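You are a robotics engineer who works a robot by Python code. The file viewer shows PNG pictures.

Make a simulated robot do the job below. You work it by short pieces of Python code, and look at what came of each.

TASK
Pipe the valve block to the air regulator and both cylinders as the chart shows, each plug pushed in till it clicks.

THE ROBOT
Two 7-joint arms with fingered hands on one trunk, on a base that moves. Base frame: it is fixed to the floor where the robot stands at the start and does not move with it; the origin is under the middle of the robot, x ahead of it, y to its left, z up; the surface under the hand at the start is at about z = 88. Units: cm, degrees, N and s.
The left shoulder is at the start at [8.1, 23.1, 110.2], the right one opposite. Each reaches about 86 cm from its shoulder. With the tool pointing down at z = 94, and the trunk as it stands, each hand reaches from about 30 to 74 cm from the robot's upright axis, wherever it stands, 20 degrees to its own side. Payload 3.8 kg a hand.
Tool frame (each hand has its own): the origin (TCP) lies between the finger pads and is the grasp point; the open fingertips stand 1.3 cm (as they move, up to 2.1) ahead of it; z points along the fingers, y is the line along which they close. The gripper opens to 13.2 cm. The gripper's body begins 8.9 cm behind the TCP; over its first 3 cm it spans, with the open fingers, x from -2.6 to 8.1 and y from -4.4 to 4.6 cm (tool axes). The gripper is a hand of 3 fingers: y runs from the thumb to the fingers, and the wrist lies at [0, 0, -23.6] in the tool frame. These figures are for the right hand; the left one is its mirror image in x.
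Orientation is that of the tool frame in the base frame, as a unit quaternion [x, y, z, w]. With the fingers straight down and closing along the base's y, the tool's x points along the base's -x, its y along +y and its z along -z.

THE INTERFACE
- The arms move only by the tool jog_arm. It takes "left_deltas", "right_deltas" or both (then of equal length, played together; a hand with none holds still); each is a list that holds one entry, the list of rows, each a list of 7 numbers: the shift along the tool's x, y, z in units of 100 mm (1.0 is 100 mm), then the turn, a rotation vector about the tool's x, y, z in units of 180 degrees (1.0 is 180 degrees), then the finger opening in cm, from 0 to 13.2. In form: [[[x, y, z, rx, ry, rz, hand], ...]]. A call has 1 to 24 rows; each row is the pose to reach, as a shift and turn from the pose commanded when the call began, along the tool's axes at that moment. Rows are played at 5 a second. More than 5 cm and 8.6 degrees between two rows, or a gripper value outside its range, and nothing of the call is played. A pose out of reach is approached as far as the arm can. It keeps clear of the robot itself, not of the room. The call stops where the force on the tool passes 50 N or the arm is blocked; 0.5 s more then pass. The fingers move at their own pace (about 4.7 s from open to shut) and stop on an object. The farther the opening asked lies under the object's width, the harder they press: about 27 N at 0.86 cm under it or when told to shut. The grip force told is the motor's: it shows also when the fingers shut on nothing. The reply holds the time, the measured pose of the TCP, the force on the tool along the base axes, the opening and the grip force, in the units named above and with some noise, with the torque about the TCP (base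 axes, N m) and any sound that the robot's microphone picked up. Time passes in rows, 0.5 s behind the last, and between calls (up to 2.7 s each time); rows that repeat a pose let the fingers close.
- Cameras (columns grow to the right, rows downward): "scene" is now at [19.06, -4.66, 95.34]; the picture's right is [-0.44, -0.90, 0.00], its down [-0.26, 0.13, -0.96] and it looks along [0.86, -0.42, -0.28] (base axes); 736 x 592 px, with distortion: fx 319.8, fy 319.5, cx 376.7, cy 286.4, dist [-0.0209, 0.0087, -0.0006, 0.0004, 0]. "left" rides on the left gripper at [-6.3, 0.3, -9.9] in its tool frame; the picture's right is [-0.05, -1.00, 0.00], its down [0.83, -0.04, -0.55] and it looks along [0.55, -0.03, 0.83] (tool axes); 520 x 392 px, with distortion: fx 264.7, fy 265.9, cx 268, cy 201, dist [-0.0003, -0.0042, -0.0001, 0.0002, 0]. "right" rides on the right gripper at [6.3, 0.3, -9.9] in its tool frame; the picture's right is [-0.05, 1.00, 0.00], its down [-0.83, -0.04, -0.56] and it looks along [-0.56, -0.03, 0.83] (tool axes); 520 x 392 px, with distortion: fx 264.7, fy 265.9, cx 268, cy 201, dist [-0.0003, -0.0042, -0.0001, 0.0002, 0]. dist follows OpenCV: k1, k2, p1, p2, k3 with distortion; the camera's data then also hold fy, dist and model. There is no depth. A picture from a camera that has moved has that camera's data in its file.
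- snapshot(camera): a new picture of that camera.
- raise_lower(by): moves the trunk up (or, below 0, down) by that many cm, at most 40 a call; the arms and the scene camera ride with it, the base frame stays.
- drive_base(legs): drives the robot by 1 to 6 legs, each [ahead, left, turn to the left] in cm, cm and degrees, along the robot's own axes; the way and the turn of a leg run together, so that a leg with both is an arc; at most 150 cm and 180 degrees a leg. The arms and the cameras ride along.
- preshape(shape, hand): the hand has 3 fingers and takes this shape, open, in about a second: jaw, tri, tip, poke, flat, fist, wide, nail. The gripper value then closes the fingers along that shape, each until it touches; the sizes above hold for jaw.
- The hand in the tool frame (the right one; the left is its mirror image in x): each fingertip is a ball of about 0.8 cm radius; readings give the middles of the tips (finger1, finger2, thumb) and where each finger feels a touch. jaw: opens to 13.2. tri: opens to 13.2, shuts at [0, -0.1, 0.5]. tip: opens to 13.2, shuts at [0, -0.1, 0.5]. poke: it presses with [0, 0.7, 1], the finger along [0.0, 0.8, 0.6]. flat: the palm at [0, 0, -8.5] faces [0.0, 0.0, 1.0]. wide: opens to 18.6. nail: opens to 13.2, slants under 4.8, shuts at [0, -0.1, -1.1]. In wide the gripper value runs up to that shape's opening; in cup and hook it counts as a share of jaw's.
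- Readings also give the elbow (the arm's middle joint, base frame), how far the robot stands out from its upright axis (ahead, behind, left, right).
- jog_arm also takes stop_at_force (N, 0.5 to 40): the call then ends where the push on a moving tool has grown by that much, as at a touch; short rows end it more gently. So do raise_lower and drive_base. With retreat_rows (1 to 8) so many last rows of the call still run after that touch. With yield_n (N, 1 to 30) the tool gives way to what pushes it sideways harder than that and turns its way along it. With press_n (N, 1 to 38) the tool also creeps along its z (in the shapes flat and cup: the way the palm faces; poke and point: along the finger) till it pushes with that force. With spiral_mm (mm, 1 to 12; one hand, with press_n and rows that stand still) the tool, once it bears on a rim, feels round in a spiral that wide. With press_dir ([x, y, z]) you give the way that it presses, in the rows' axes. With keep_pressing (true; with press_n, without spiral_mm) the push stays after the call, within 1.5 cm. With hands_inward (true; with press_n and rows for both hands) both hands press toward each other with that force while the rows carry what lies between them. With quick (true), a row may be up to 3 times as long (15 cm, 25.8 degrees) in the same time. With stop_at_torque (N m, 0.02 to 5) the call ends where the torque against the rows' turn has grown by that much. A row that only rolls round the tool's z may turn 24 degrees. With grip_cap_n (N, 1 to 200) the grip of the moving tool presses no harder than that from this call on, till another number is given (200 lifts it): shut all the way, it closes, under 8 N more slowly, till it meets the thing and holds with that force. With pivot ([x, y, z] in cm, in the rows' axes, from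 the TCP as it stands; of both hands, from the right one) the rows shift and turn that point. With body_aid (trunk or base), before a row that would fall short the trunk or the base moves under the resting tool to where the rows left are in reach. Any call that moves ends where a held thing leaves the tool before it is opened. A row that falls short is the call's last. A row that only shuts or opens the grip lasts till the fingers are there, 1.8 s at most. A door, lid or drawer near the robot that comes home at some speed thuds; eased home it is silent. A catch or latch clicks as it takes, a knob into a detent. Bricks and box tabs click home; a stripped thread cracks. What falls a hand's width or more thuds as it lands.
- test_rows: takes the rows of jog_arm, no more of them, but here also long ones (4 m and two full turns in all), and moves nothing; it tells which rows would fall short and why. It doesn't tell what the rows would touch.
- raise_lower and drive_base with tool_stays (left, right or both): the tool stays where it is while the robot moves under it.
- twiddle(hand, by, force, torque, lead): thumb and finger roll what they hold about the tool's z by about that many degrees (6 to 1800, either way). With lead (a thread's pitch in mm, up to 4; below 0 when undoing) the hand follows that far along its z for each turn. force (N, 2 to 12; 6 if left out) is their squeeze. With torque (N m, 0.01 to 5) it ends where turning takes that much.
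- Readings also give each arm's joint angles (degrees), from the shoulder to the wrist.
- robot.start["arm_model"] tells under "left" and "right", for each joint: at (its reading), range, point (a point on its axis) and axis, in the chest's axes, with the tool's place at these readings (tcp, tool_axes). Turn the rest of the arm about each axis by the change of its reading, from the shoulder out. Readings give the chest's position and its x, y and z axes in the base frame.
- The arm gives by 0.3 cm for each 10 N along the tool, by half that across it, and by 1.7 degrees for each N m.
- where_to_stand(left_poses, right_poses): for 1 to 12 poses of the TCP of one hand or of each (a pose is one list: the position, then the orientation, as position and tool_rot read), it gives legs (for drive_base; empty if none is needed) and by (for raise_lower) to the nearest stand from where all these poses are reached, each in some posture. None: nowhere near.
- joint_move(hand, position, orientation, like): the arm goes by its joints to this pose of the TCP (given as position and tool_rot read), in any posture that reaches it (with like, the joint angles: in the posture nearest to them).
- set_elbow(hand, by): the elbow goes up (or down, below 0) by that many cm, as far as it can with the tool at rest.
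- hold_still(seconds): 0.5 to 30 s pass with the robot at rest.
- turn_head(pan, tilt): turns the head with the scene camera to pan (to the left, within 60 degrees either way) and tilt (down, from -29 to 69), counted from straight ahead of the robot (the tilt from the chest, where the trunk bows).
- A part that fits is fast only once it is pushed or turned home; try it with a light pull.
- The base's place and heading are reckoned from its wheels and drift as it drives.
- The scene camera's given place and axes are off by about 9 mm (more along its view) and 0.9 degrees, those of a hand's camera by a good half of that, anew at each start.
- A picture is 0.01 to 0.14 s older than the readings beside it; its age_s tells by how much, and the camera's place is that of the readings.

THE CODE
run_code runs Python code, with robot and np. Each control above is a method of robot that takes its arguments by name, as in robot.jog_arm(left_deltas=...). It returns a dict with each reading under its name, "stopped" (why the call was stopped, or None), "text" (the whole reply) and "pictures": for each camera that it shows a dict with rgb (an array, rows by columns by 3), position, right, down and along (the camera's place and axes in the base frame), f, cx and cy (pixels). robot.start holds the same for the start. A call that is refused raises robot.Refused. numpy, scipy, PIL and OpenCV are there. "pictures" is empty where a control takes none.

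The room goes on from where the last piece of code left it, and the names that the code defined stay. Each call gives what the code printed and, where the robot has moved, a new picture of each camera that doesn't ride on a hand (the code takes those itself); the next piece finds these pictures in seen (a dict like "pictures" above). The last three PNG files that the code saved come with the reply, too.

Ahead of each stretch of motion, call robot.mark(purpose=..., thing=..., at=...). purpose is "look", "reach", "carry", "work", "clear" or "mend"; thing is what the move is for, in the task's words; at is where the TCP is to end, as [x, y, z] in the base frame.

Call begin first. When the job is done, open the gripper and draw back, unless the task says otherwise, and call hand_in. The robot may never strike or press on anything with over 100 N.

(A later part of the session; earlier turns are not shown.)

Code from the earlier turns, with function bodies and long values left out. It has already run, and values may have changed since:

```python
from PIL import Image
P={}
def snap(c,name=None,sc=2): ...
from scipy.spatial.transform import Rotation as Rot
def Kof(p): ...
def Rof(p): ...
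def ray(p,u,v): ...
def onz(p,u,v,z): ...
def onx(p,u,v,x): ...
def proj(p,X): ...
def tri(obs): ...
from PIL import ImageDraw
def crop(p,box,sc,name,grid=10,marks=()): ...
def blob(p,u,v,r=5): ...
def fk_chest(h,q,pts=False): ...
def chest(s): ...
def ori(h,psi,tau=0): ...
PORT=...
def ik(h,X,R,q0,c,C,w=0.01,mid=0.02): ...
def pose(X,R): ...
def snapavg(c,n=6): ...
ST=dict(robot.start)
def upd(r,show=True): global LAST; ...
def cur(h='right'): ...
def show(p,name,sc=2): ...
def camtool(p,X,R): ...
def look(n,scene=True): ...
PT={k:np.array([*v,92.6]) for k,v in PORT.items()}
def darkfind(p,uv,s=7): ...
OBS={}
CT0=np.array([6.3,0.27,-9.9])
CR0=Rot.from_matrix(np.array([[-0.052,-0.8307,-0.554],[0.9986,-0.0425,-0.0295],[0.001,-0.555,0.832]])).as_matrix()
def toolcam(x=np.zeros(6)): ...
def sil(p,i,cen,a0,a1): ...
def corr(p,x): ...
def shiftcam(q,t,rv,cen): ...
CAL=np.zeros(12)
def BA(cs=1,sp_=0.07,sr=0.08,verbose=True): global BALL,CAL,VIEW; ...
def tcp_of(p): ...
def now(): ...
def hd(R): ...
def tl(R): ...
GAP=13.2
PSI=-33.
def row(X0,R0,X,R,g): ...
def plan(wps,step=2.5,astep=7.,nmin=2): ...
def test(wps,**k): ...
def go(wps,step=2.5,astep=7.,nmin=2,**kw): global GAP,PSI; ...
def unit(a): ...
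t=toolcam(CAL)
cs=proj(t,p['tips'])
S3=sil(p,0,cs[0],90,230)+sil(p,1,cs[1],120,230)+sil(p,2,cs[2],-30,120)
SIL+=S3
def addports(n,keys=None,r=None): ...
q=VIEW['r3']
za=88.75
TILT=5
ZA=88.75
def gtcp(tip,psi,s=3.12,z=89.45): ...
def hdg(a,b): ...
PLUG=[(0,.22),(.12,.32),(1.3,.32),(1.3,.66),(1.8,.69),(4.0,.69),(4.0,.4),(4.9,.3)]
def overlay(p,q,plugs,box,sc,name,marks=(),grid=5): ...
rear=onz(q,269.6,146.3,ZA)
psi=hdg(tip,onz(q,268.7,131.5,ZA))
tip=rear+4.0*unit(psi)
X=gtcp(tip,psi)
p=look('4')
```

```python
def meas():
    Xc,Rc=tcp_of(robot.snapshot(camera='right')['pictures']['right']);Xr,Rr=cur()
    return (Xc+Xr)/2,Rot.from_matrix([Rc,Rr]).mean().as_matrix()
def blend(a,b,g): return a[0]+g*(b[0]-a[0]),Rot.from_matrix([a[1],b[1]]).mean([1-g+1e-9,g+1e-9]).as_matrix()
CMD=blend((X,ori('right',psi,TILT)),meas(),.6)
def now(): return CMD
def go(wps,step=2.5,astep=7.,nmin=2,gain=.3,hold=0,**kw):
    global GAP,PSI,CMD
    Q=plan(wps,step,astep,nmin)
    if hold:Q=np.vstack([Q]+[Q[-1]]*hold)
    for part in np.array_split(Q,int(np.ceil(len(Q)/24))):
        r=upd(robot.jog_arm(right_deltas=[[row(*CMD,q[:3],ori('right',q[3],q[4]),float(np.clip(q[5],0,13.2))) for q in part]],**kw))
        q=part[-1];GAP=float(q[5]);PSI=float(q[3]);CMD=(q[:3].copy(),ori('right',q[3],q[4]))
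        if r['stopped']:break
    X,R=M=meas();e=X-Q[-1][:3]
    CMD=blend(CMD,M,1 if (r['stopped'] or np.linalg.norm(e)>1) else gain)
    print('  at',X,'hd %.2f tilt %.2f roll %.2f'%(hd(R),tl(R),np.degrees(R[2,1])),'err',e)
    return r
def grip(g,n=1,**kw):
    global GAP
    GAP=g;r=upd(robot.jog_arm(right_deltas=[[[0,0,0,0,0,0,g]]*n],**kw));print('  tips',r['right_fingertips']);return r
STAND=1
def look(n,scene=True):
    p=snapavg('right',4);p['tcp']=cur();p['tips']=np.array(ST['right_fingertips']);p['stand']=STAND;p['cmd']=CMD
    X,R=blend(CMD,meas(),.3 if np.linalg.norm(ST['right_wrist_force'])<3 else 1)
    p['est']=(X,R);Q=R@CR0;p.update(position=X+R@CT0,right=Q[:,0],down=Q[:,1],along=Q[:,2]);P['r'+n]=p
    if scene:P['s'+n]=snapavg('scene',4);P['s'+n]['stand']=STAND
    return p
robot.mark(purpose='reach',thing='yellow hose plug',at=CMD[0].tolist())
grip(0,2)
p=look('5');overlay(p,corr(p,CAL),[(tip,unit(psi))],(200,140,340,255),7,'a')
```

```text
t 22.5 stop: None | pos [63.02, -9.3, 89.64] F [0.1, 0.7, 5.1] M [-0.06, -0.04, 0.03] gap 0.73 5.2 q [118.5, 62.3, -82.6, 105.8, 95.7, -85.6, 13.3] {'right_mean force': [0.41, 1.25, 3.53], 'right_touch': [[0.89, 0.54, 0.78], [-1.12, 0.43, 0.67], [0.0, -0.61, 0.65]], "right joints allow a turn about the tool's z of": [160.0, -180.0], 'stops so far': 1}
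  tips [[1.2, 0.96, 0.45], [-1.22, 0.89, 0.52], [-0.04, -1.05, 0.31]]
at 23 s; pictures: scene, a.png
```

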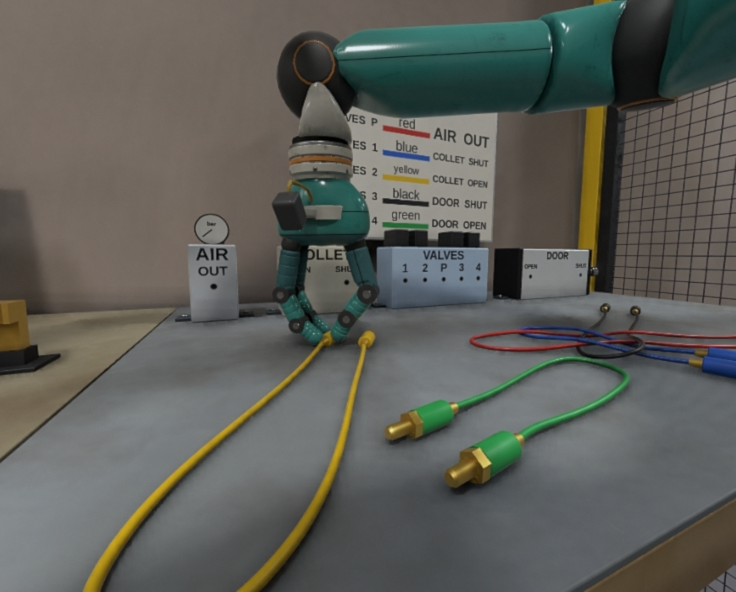

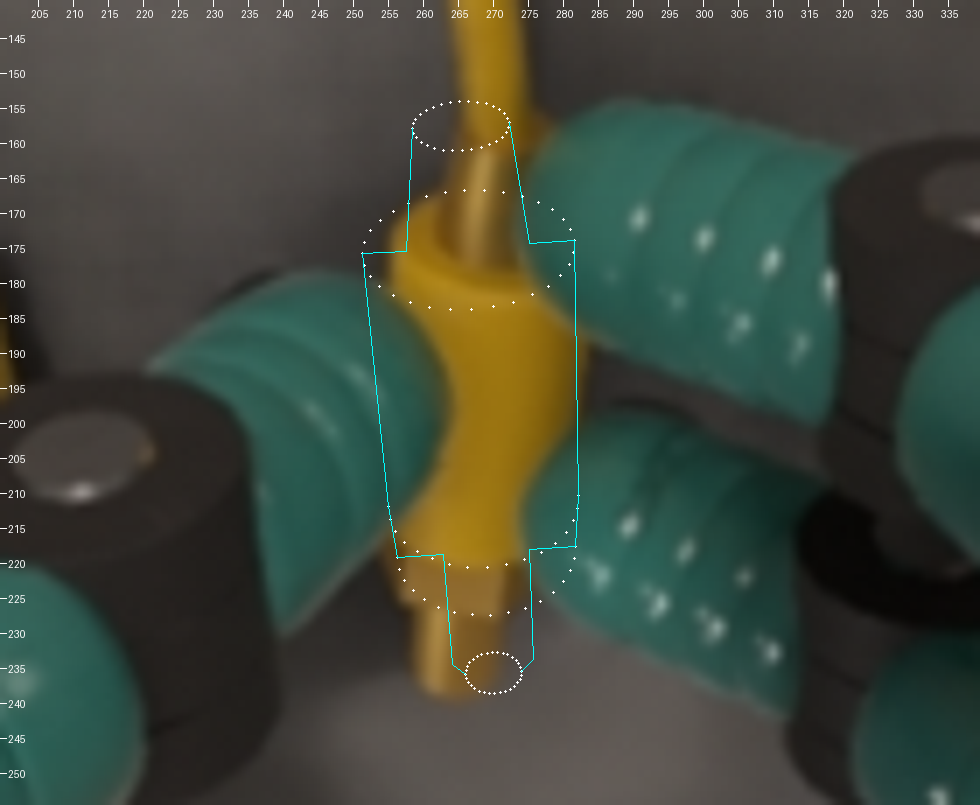

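```python
print(LAST['text'])
robot.mark(purpose='carry',thing='yellow hose plug',at=[76,-9.6,93.8])
go([(CMD[0]+[0,0,1.5],PSI,TILT,0),(CMD[0]+[1,0,4.4],PSI+5,TILT,0)],step=.9)
print(ST['right_fingertips'])
p=look('6');crop(p,(200,140,340,255),7,'a',5)
u,v=proj(corr(P['s6'],CAL),CMD[0]).astype(int);crop(P['s6'],(u-45,v-40,u+45,v+35),10,'b',5)
```

```text
time: 22.5
left_position: [49.26, 4.97, 123.1]
left_tool_rot: [-0.002, 1.0, -0.001, 0.0]
left_wrist_force: [0.0, -0.1, 0.4]
left_mean force: [0.22, 0.09, 0.12]
left_moment: [0.04, 0.03, -0.01]
left_finger_gap: 13.17
left_grasp_force: 0.0
left_shape: jaw
left_fingertips: [[-1.24, 7.41, 0.46], [1.22, 7.36, 0.48], [0.0, -7.55, 0.39]]
left_joint angles: [155.6, 42.7, -68.5, 77.8, -50.2, 115.1, -7.1]
left_elbow: [43.87, 30.72, 132.16]
right_position: [63.02, -9.3, 89.64]
right_tool_rot: [0.291, 0.955, -0.014, 0.044]
right_wrist_force: [0.1, 0.7, 5.1]
right_mean force: [0.41, 1.25, 3.53]
right_moment: [-0.06, -0.04, 0.03]
right_finger_gap: 0.73
right_grasp_force: 5.2
right_shape: jaw
right_fingertips: [[1.2, 0.96, 0.45], [-1.22, 0.89, 0.52], [-0.04, -1.05, 0.31]]
right_touch: [[0.89, 0.54, 0.78], [-1.12, 0.43, 0.67], [0.0, -0.61, 0.65]]
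right_joint angles: [118.5, 62.3, -82.6, 105.8, 95.7, -85.6, 13.3]
right_elbow: [47.83, -34.81, 115.7]
right joints allow a turn about the tool's z of: [160.0, -180.0]
trunk travel left (down, up): [-38.2, 10.0]
robot x, y, heading: [11.86, 5.09, 0.3]
stands out: [55.4, 28.0, 32.8, 46.3]
chest position: [15.95, 4.83, 108.16]
chest axes: [[0.8988, 0.0015, -0.4384], [-0.0018, 1.0, -0.0001], [0.4384, 0.0009, 0.8988]]
head pan, tilt: [-25.0, 6.0]
stops so far: 1
t 23.8 stop: stopped in row 5 (right hand): the held thing left the tool; the commanded pose is now the measured one | pos [63.29, -9.47, 92.06] F [-0.6, 0.2, -0.3] M [0.01, 0.02, 0.01] gap 0.02 13.5 q [120.1, 63.0, -80.9, 104.3, 98.2, -88.2, 10.5] {"right joints allow a turn about the tool's z of": [160.0, -180.0], 'stops so far': 1}
  at [63.32 -9.49 92.06] hd -32.87 tilt 4.77 roll -0.16 err [-0.73 -0.15 -1.8 ]
[[1.2, 0.51, 0.5], [-1.16, 0.47, 0.62], [-0.05, -0.7, 0.41]]
at 24 s; pictures: scene, a.png, b.png
```

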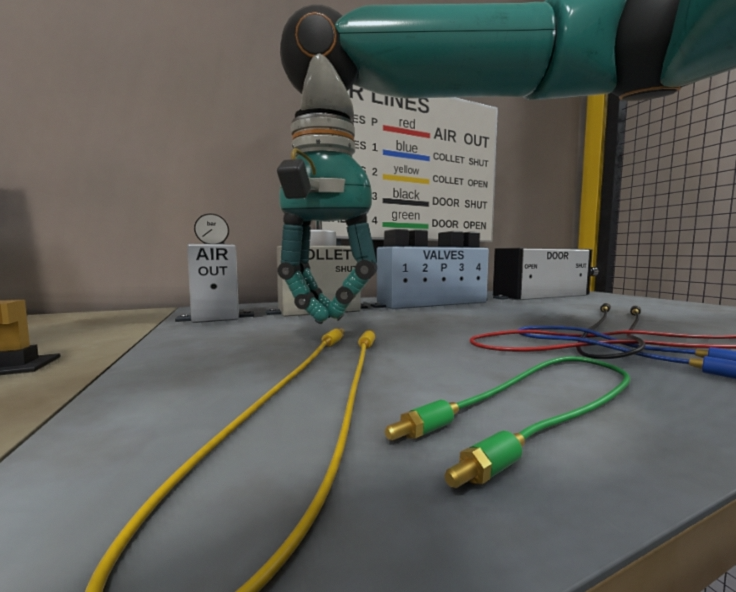

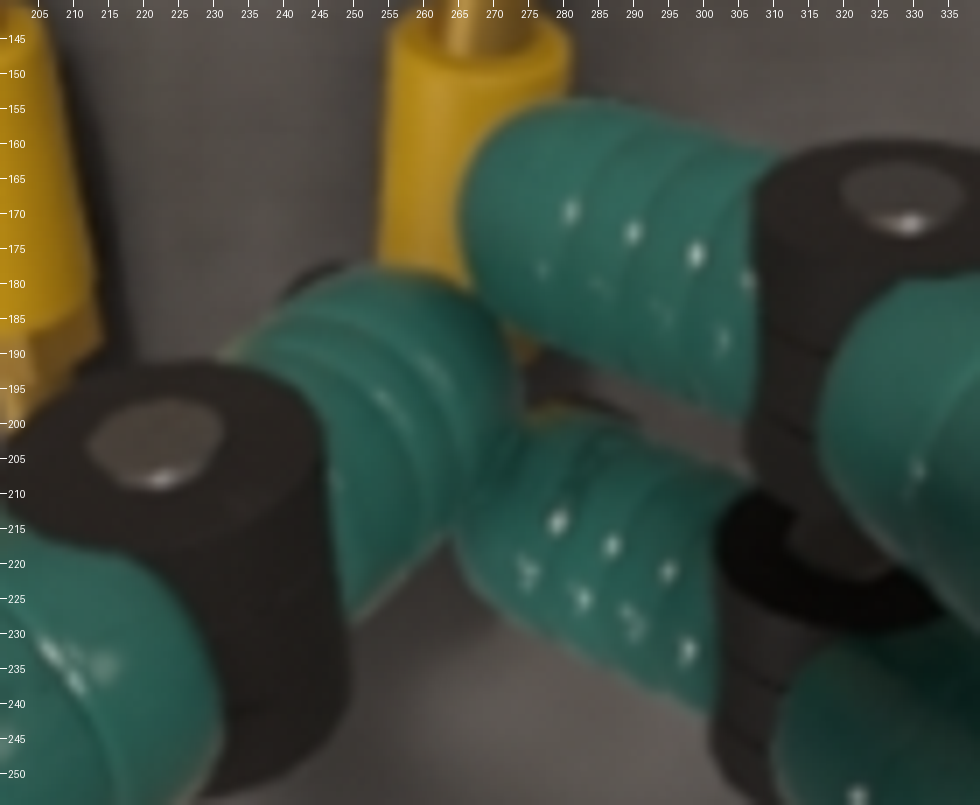

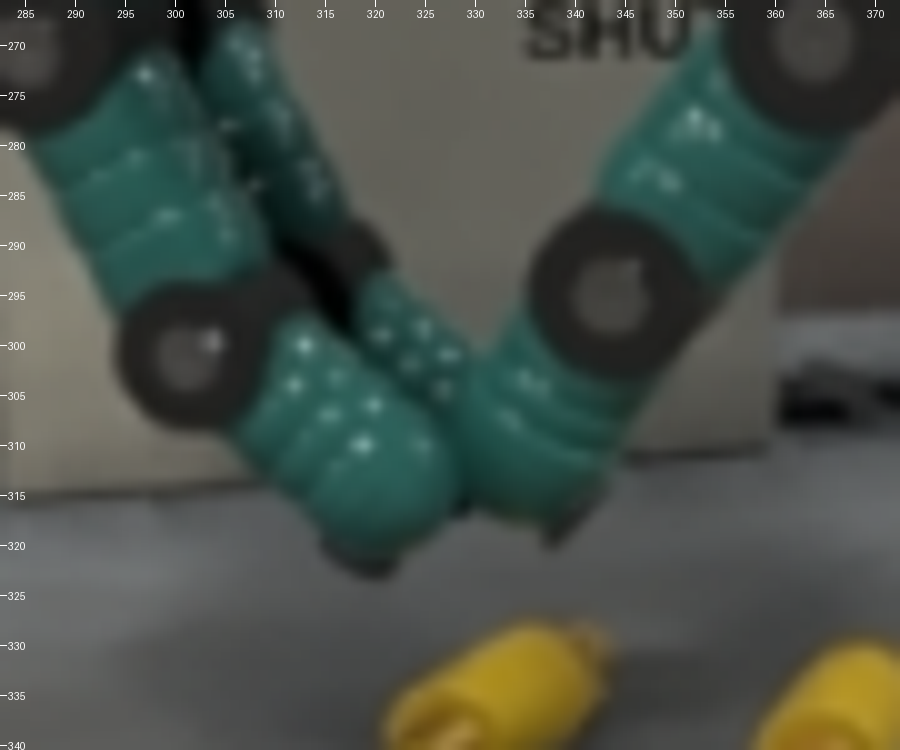

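```python
robot.mark(purpose='mend',thing='yellow hose plug',at=[62.9,-9.4,89.5])
r=upd(robot.preshape(shape='nail',hand='right'));print(r['right_fingertips']);GAP=r['right_finger_gap']
go([([62.8,-9.3,91.3],-38,2,2.4)],hold=1)
print(ST['right_fingertips'])
p=look('7');crop(p,(150,100,400,280),5,'a',10)
u,v=proj(corr(P['s7'],CAL),CMD[0]).astype(int);crop(P['s7'],(u-70,v-70,u+70,v+40),8,'b',5)
```

```text
t 24.7 stop: None | pos [63.31, -9.46, 92.05] F [1.4, -0.4, -0.6] M [0.03, 0.0, 0.05] gap 12.25 0.1 q [120.1, 63.0, -80.9, 104.3, 98.2, -88.2, 10.5] {'stops so far': 1}
[[1.27, 6.59, 0.89], [-1.17, 7.03, 0.74], [-0.03, -7.05, 0.61]]
t 29.3 stop: None | pos [62.72, -9.3, 91.34] F [1.2, 0.4, 0.3] M [0.02, 0.0, -0.02] gap 2.41 0.0 q [118.8, 63.1, -80.4, 103.7, 100.1, -87.4, 14.8] {"right joints allow a turn about the tool's z of": [160.0, -180.0], 'stops so far': 1}
  at [62.72 -9.26 91.37] hd -38.14 tilt 1.66 roll 0.18 err [-0.08  0.04  0.07]
[[1.21, 1.9, -1.09], [-1.12, 1.89, -1.05], [0.03, -2.22, -1.2]]
at 29 s; pictures: scene, a.png, b.png
```

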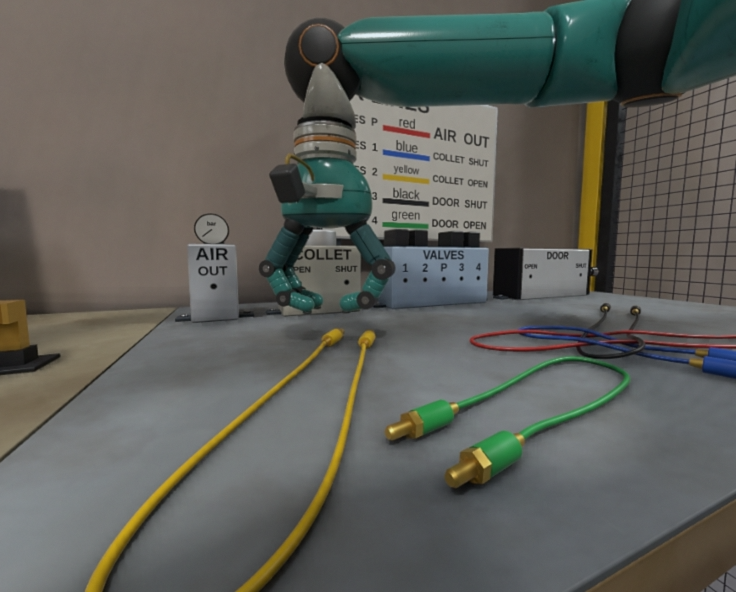

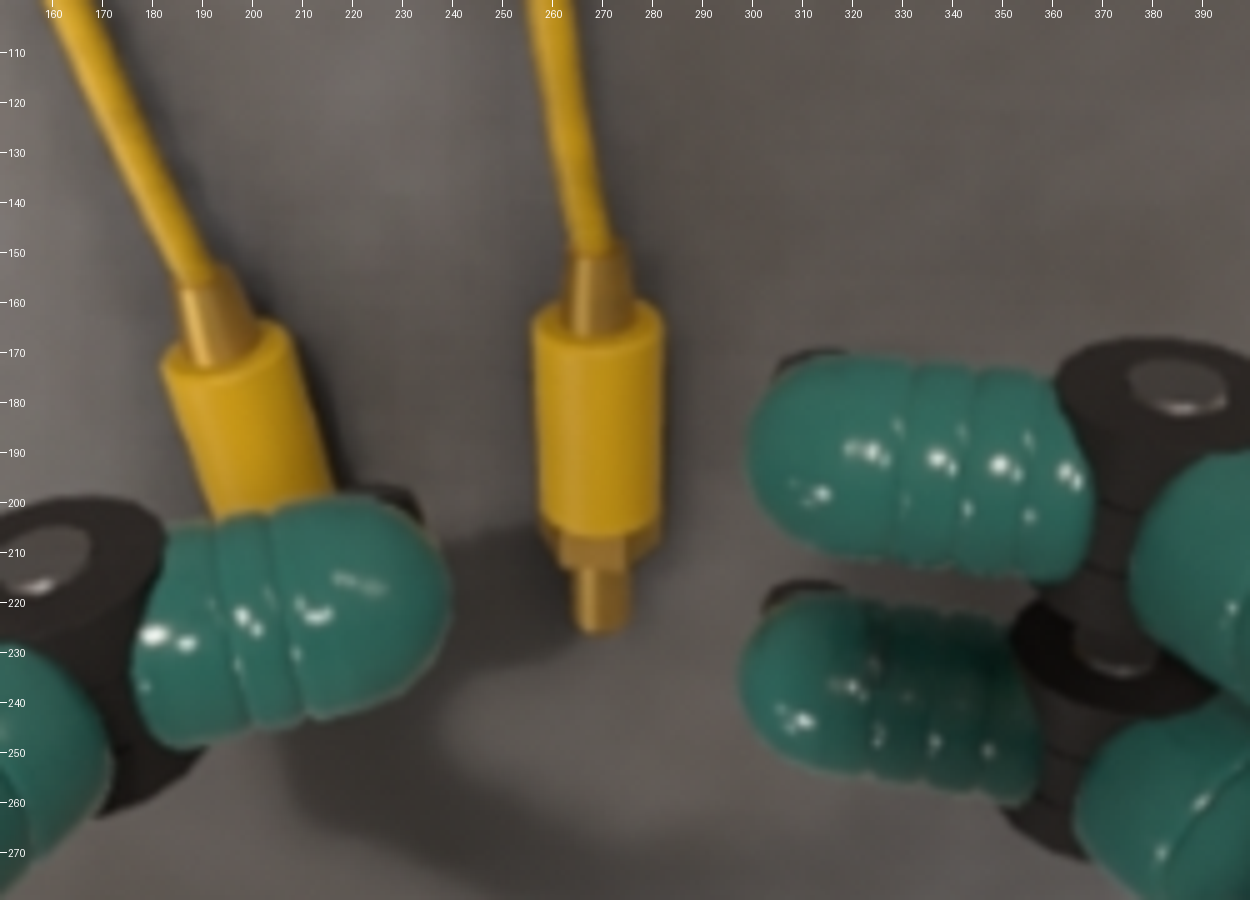

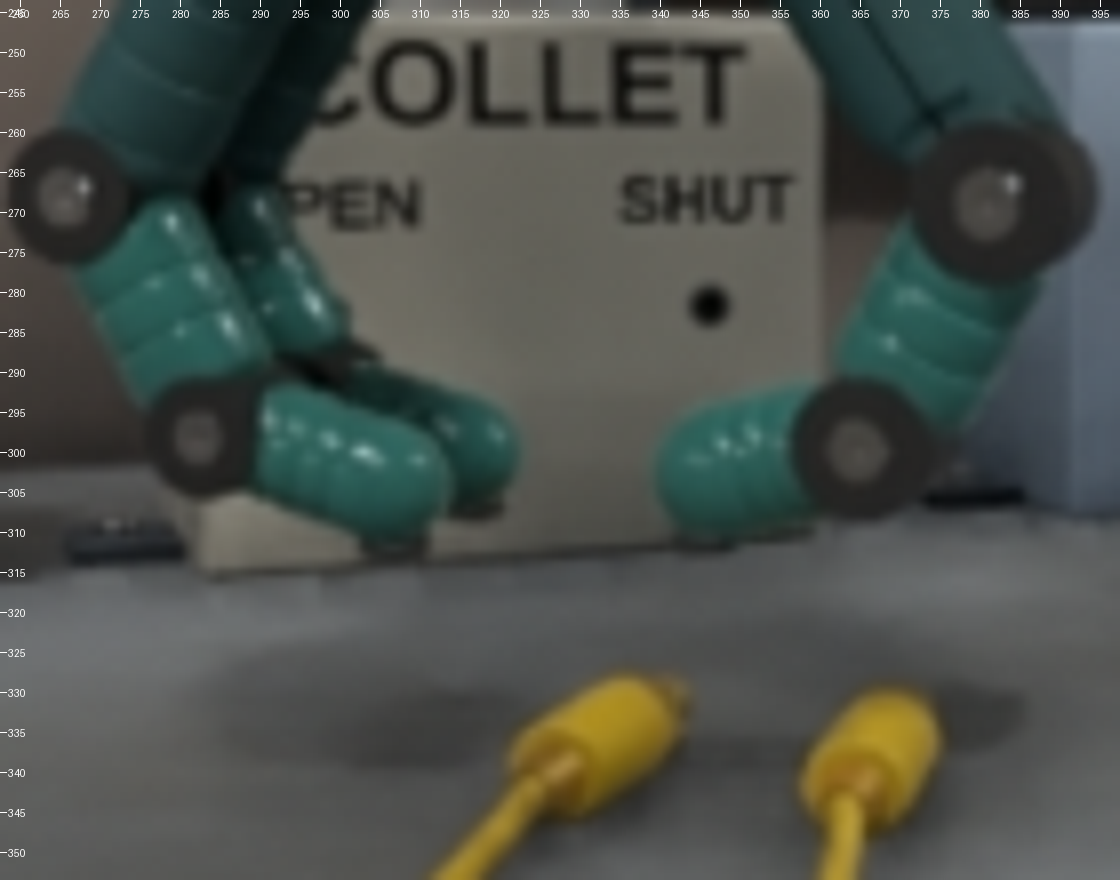

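```python
ZA=88.7
def plugpose(q,rear,tiptop):
    r=onz(q,*rear,ZA);t=onz(q,*tiptop,ZA+.2);psi=hdg(t,r);print('len',np.linalg.norm((t-r)[:2]).round(2),'psi',round(psi,1),'tip',r+4*unit(psi))
    return r+4*unit(psi),psi
q=corr(P['r7'],CAL);tip,psi=plugpose(q,(268.6,164),(270,226))
nb=onz(q,194.5,168.7,ZA);left=unit(psi+90);print('neighbour lateral',(nb-tip)@left,(PT['y2t']-tip)@left)
G=tip-3.15*unit(psi)
X=G+3.0*left;X[2]=91.1
go([(X,psi,0,8.5)],hold=1);print(ST['right_fingertips'])
p=look('8');show(p,'a')
u,v=proj(corr(P['s8'],CAL),CMD[0]).astype(int);crop(P['s8'],(u-90,v-70,u+90,v+40),6,'b',10)
```

```text
len 4.08 psi -39.6 tip [ 65.44 -11.63  88.7 ]
neighbour lateral -3.892851721164412 -3.5063084864908256
t 32.0 stop: None | pos [64.93, -7.3, 90.98] F [0.0, -0.1, 0.2] M [0.0, 0.0, 0.02] gap 8.17 0.1 q [118.5, 58.3, -80.1, 95.9, 100.9, -87.9, 13.2] {"right joints allow a turn about the tool's z of": [160.0, -180.0], 'stops so far': 1}
  at [64.96 -7.4  91.06] hd -39.66 tilt -0.00 roll 0.14 err [ 0.04 -0.09 -0.04]
[[1.18, 5.06, 0.55], [-1.19, 5.0, 0.52], [0.0, -5.16, 0.41]]
at 32 s; pictures: scene, a.png, b.png
```

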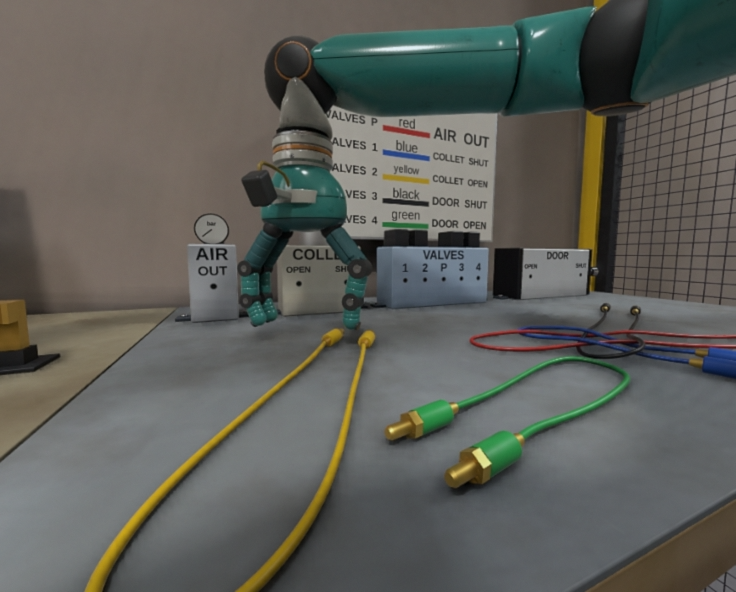

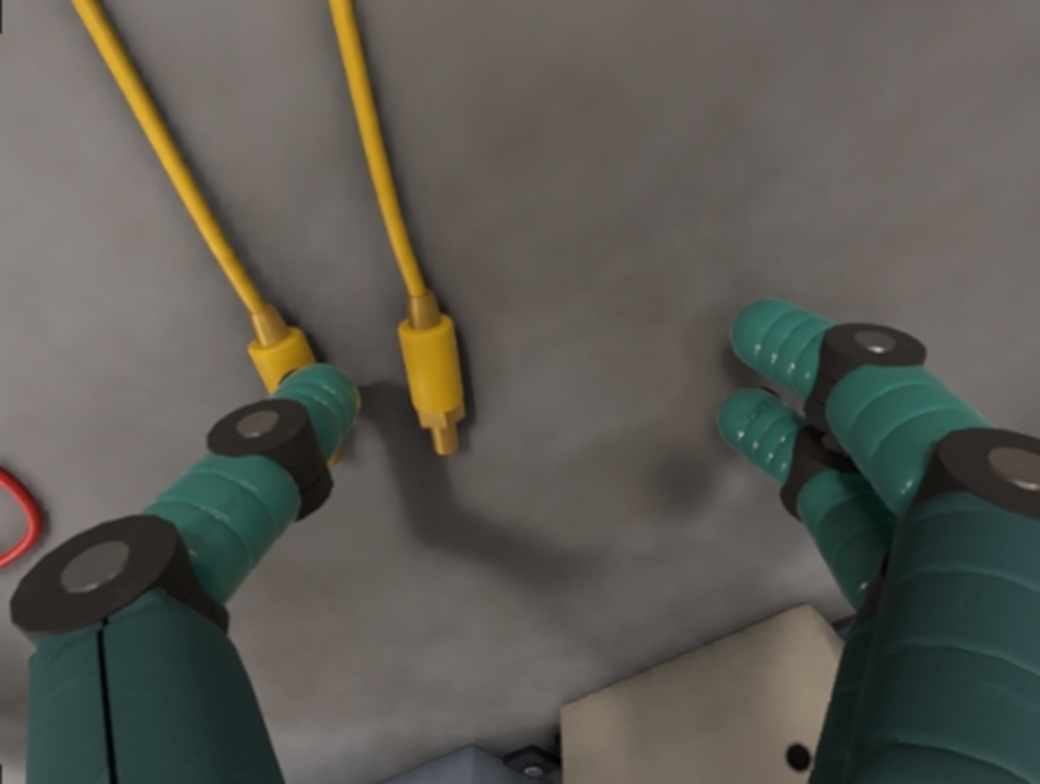

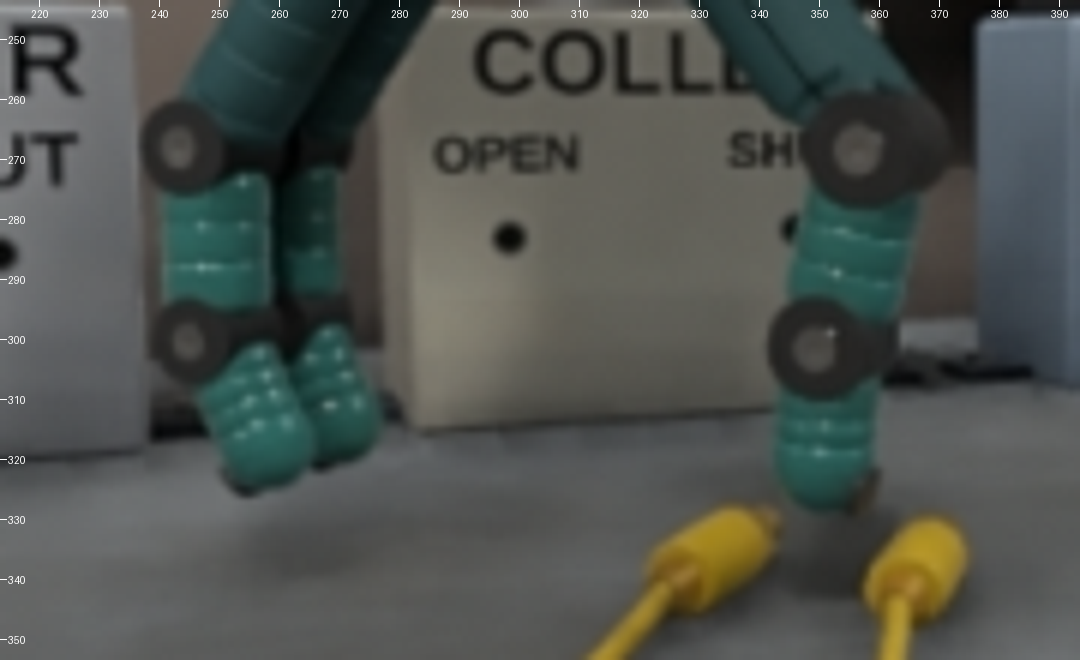

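```python
def at(G,psi,lat,z,ax=0.):
    X=np.array(G,float)+lat*unit(psi+90)+ax*unit(psi);X[2]=z;return X
go([(at(G,psi,3.2,90.2),psi,0,8.5),(at(G,psi,3.1,89.5),psi,0,8.5),(at(G,psi,0.1,89.5),psi,0,8.5)],step=.7,stop_at_force=6)
if not LAST['stopped']:
    go([(at(G,psi,0.1,89.5),psi,0,4.6),(at(G,psi,0.1,88.3),psi,0,2.3)],step=.7,stop_at_force=6)
print(ST['right_fingertips'])
p=look('9');overlay(p,corr(p,CAL),[(tip,unit(psi))],(90,140,370,300),4,'a',grid=10)
```

```text
t 34.4 stop: None | pos [63.06, -9.53, 89.6] F [0.2, 0.3, 0.0] M [0.06, -0.02, -0.04] gap 8.17 0.0 q [115.9, 62.9, -79.9, 102.3, 99.5, -86.2, 14.6] {"right joints allow a turn about the tool's z of": [160.0, -180.0], 'stops so far': 1}
  at [63.05 -9.58 89.56] hd -39.76 tilt 0.11 roll 0.12 err [-0.03 -0.03  0.06]
t 40.1 stop: None | pos [63.04, -9.69, 88.3] F [0.0, 0.2, -0.2] M [-0.02, -0.02, 0.02] gap 2.46 5.0 q [116.6, 63.0, -81.8, 102.6, 99.5, -84.8, 14.5] {"right joints allow a turn about the tool's z of": [160.0, -180.0], 'stops so far': 1}
  at [63.09 -9.72 88.26] hd -39.63 tilt -0.11 roll -0.16 err [ 0.01 -0.17 -0.04]
[[1.22, 1.84, -1.15], [-1.12, 1.89, -1.03], [0.02, -2.0, -1.29]]
at 40 s; pictures: scene, a.png
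```

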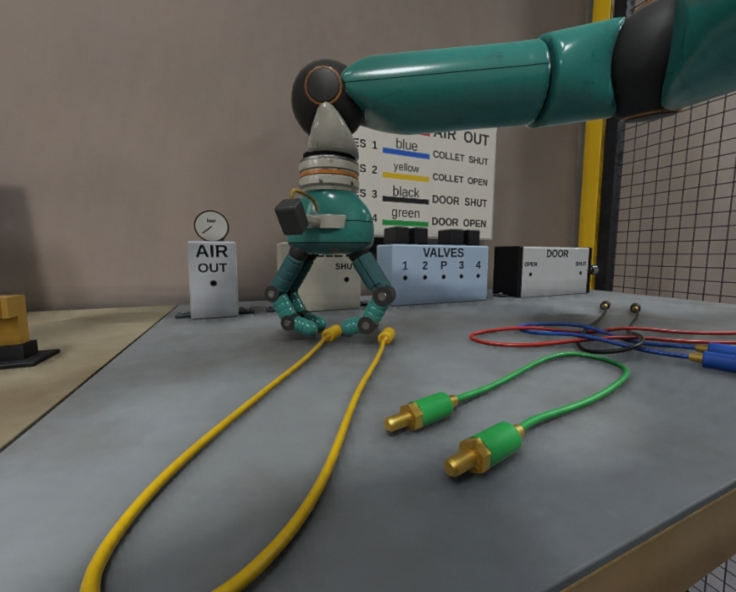

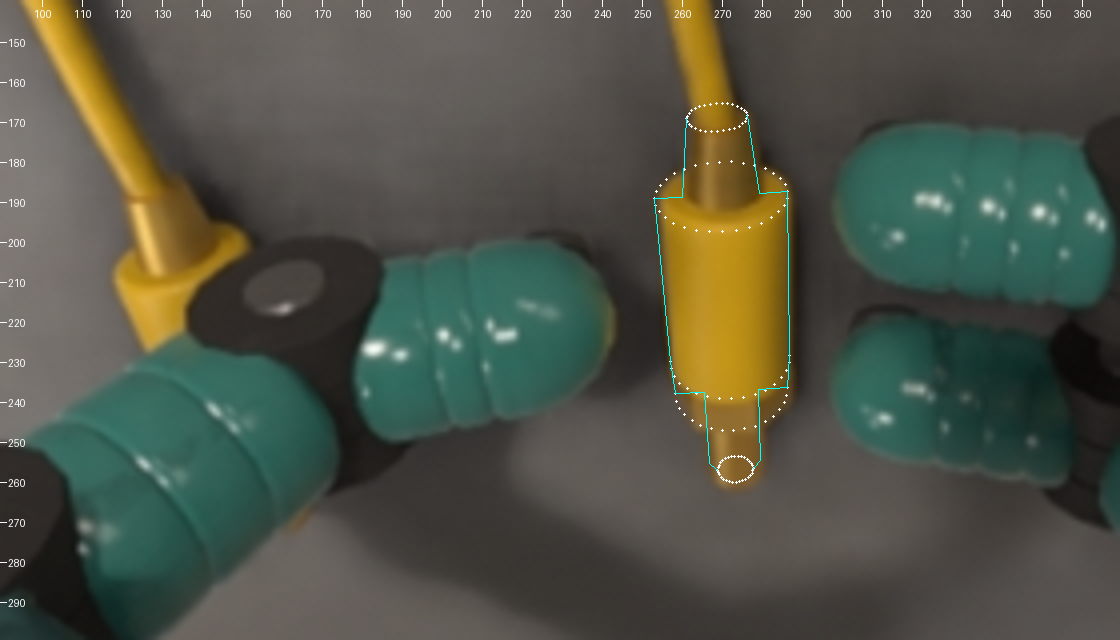

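```python
q=corr(P['r9'],CAL);print('neighbour',(onz(q,135,204,ZA)-tip)@unit(psi+90),ST['chest position'],ST['trunk travel left (down, up)'])
def resync():
    global CMD
    CMD=(meas()[0],blend(CMD,meas(),.3)[1])
grip(2.3,4,press_n=3)
grip(0,3,press_n=3,grip_cap_n=5)
c=CMD;resync();CMD[0][:2]=(CMD[0][:2]+c[0][:2])/2
p=look('10');crop(p,(200,160,340,280),7,'a',5)
u,v=proj(corr(P['s10'],CAL),CMD[0]).astype(int);crop(P['s10'],(u-60,v-40,u+70,v+20),8,'b',5)
```

```text
neighbour -5.865040388951689 [15.9, 4.92, 107.75] [-38.2, 10.0]
t 41.3 stop: None | pos [63.13, -9.58, 87.73] F [-0.2, 0.6, -0.6] M [0.0, 0.01, 0.01] gap 2.3 0.1 q [116.1, 62.9, -82.0, 102.8, 99.0, -84.3, 14.7] {'right_mean force': [-0.06, 0.2, 0.01], "right joints allow a turn about the tool's z of": [160.0, -180.0], 'stops so far': 1}
  tips [[1.2, 2.04, -1.11], [-1.17, 2.01, -1.14], [0.0, -2.17, -1.19]]
t 43.5 stop: None | pos [63.19, -9.6, 87.52] F [0.4, 0.5, 4.2] M [0.05, -0.02, 0.0] gap 0.89 5.0 q [115.9, 62.8, -82.0, 102.7, 98.8, -84.2, 14.7] {'right_mean force': [0.31, 0.32, 2.96], 'right_touch': [[0.9, 0.82, -0.86], [-1.24, 0.77, -0.86], [-0.04, -0.84, -1.07]], "right joints allow a turn about the tool's z of": [160.0, -180.0], 'stops so far': 1}
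  tips [[1.17, 1.11, -1.15], [-1.25, 1.12, -1.03], [-0.06, -1.45, -1.18]]
at 44 s; pictures: scene, a.png, b.png
```

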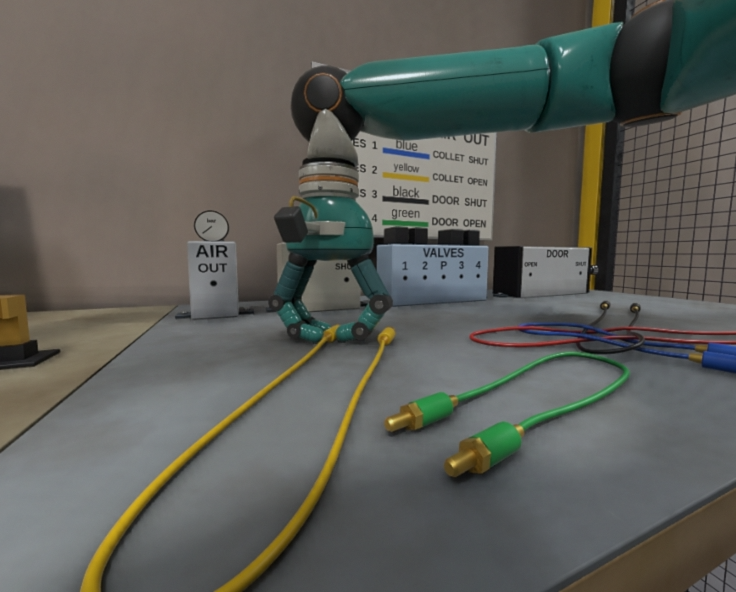

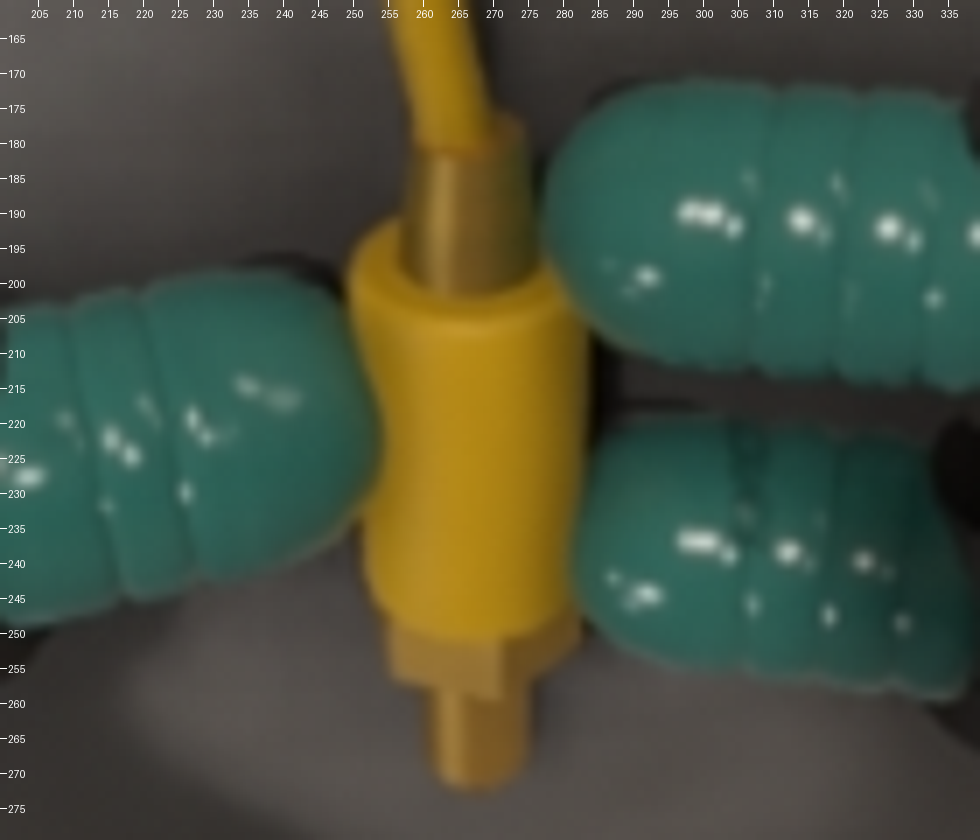

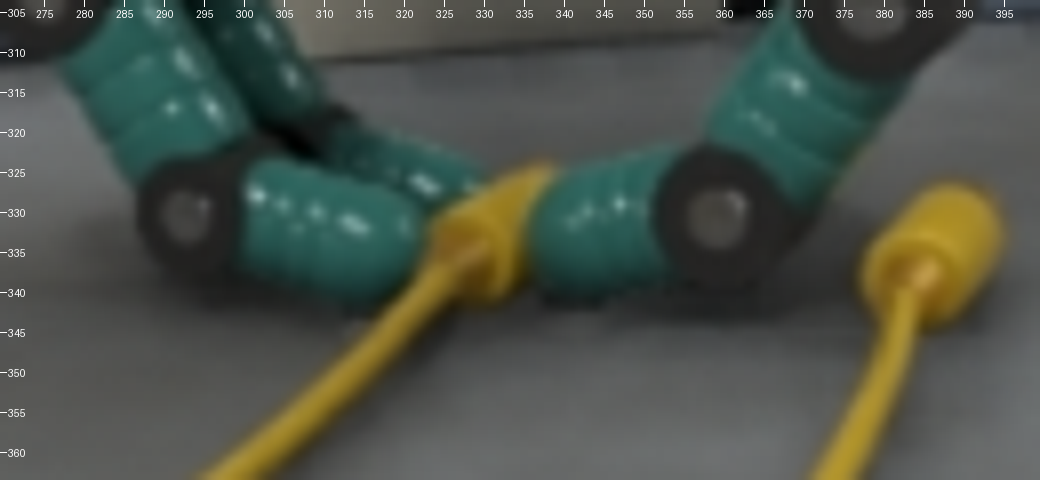

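```python
robot.mark(purpose='carry',thing='yellow hose plug',at=[75.5,-9.6,92])
go([(CMD[0]+[0,0,1.2],PSI,0,0)],step=.6)
print(ST['right_fingertips']);p=look('11',False);crop(p,(200,160,340,280),5,'a',5)
go([(CMD[0]+[0,0,1.0],PSI,0,0)],step=.4,hold=3,grip_cap_n=20)
print(ST['right_fingertips']);p=look('12');crop(p,(200,160,340,280),7,'b',5)
u,v=proj(corr(P['s12'],CAL),CMD[0]).astype(int);crop(P['s12'],(u-60,v-40,u+70,v+20),8,'c',5)
```

```text
t 44.6 stop: None | pos [63.15, -9.79, 88.68] F [-0.5, -0.1, 0.1] M [-0.01, -0.02, 0.03] gap 0.9 5.3 q [116.7, 63.2, -81.3, 102.7, 99.8, -85.3, 14.5] {'right_touch': [[0.81, 0.55, -1.04], [-1.11, 0.55, -1.02], [0.07, -0.85, -1.14]], "right joints allow a turn about the tool's z of": [160.0, -180.0], 'stops so far': 1}
  at [63.09 -9.78 88.7 ] hd -39.60 tilt -0.07 roll -0.13 err [-0.03 -0.18 -0.05]
[[1.17, 1.11, -1.15], [-1.25, 1.12, -1.03], [-0.06, -1.45, -1.18]]
t 46.1 stop: None | pos [63.0, -9.75, 89.81] F [0.6, -0.2, -1.2] M [0.0, -0.01, -0.01] gap 0.7 20.0 q [117.5, 63.4, -80.7, 102.5, 100.6, -86.4, 14.4] {'right_mean force': [-0.06, -0.16, -0.18], 'right_touch': [[0.92, 0.46, -1.06], [-1.09, 0.52, -1.09], [-0.11, -0.74, -1.13]], "right joints allow a turn about the tool's z of": [160.0, -180.0], 'stops so far': 1}
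  at [62.99 -9.7  89.77] hd -39.68 tilt -0.01 roll -0.07 err [-0.12 -0.04  0.04]
[[1.21, 1.01, -1.11], [-1.19, 1.06, -1.12], [-0.03, -1.29, -1.29]]
at 46 s; pictures: scene, a.png, b.png, c.png
```

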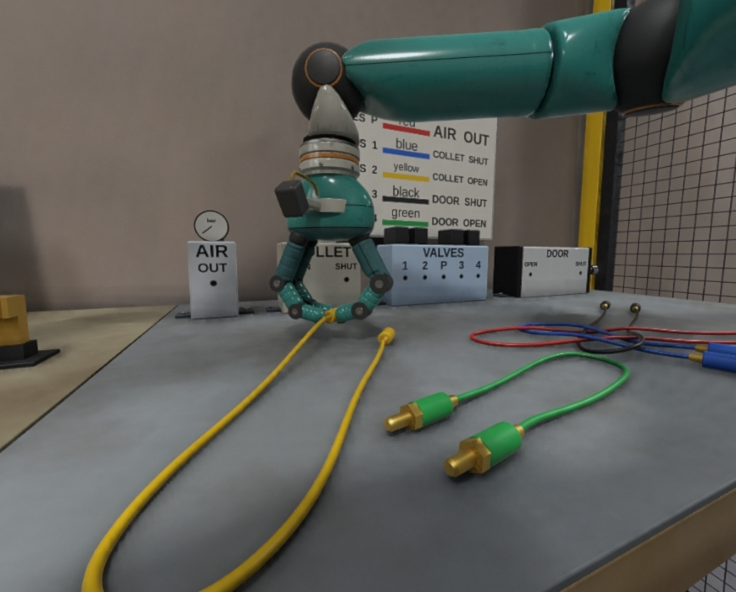

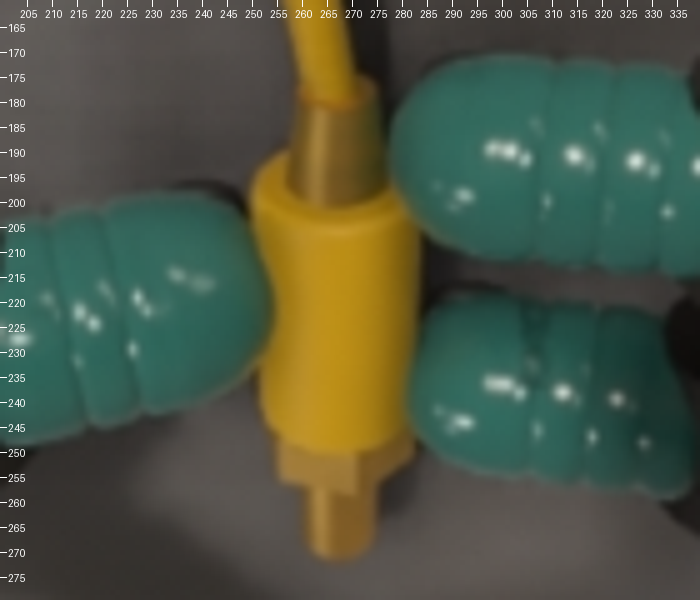

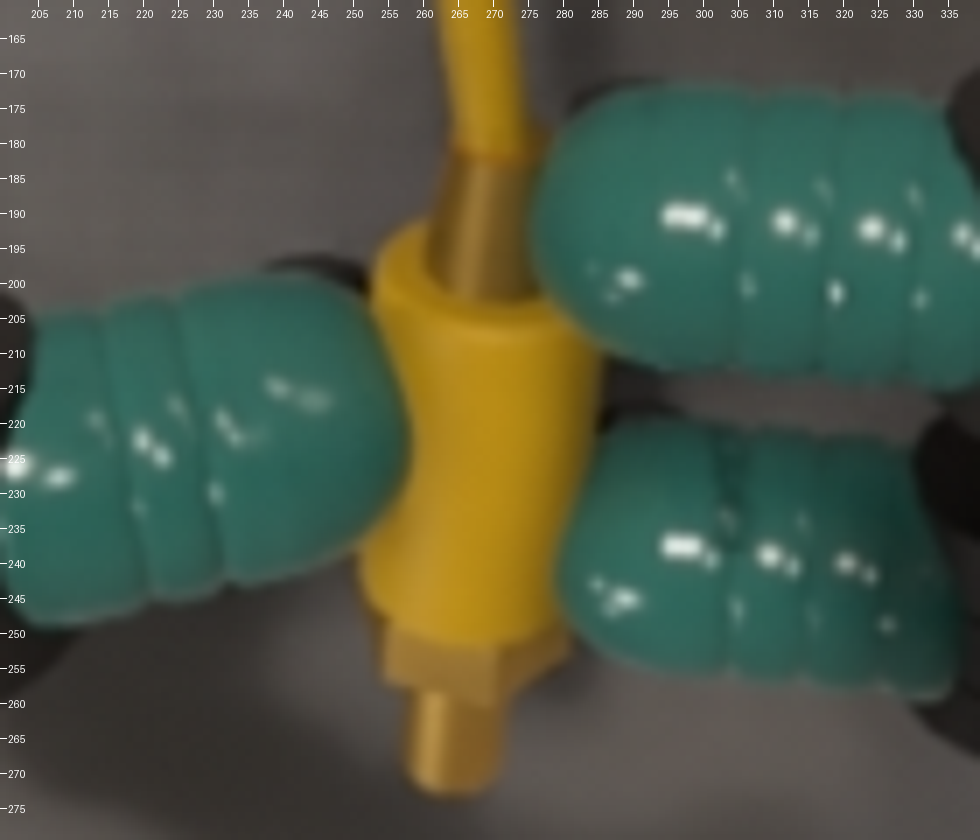

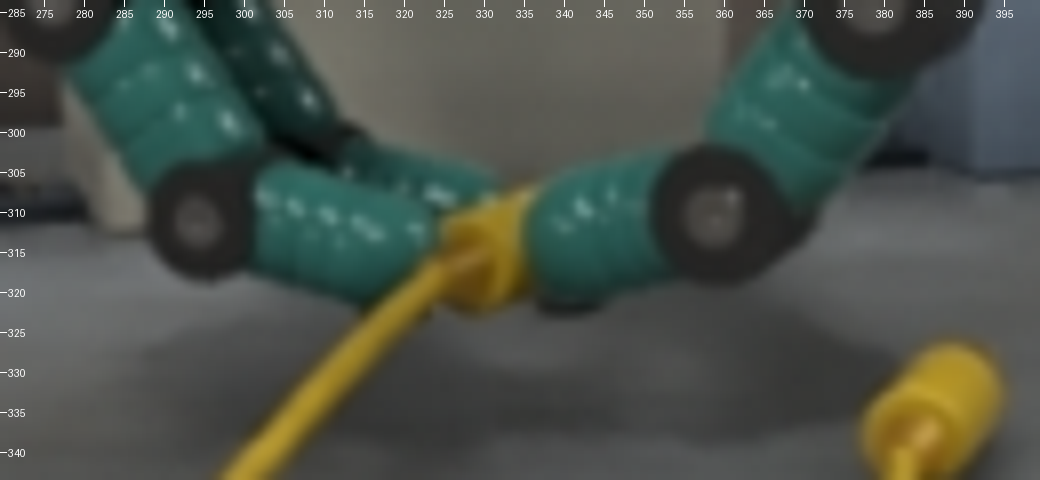

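```python
def inhand(rear,tiptop,zr=-1.05,zt=-1.05):
    t=toolcam(CAL);r=onz(t,*rear,zr);a=onz(t,*tiptop,zt-.24);ax=(a+[0,0,.24])-r;L=np.linalg.norm(ax);ax/=L
    T=a+[0,0,.24];print('tip',T,'rear',r,'len %.2f yaw %.1f'%(L,np.degrees(np.arctan2(ax[1],-ax[0]))));return T,ax
TIP,AX=inhand((269.6,198.5),(264.1,273))
overlay(P['r12'],toolcam(CAL),[(TIP,AX)],(220,165,320,285),7,'a')
pp=np.array([PT[k] for k in PORT]);sl=np.polyfit(pp[:,1],pp[:,0],1)[0];NH=-np.degrees(np.arctan(sl));print('port heading',NH)
def porttcp(k,back,dy=0,dz=0,tilt=0):
    ps=NH-np.degrees(np.arctan2(AX[1],-AX[0]));R=ori('right',ps,tilt)
    return PT[k]-back*unit(NH)+dy*unit(NH+90)+[0,0,dz]-R@TIP,ps
X,ps=porttcp('CO',1.0);print(X,ps)
robot.mark(purpose='carry',thing='yellow hose plug to COLLET OPEN',at=X.tolist())
go([(X-3*unit(NH),ps,0,0),(X,ps,0,0)],step=1.6,astep=5)
p=look('13');q=corr(p,CAL)
crop(p,(200,180,340,320),7,'b',5,marks=[proj(q,PT['CO'])])
u,v=proj(corr(P['s13'],CAL),CMD[0]).astype(int);crop(P['s13'],(u-50,v-40,u+70,v+20),9,'c',5,marks=[proj(corr(P['s13'],CAL),PT[k]) for k in('CO','CS')])
```

```text
tip [-3.26 -0.5  -1.05] rear [ 0.82 -0.05 -1.05] len 4.10 yaw -6.3
port heading -1.7551286444263243
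[75.78 -9.54 92.04] 4.518893622991449
t 48.9 stop: None | pos [75.78, -9.54, 92.07] F [-0.8, 0.2, 0.2] M [-0.01, -0.01, 0.03] gap 0.7 19.9 q [118.8, 46.7, -79.5, 61.8, 98.8, -92.5, -53.0] {'right_touch': [[0.82, 0.44, -0.99], [-1.15, 0.56, -1.08], [-0.12, -0.69, -1.1]], "right joints allow a turn about the tool's z of": [230.0, -110.0], 'stops so far': 1}
  at [75.79 -9.55 92.04] hd 4.44 tilt -0.02 roll -0.13 err [ 0.01 -0.01 -0.  ]
at 49 s; pictures: scene, a.png, b.png, c.png
```

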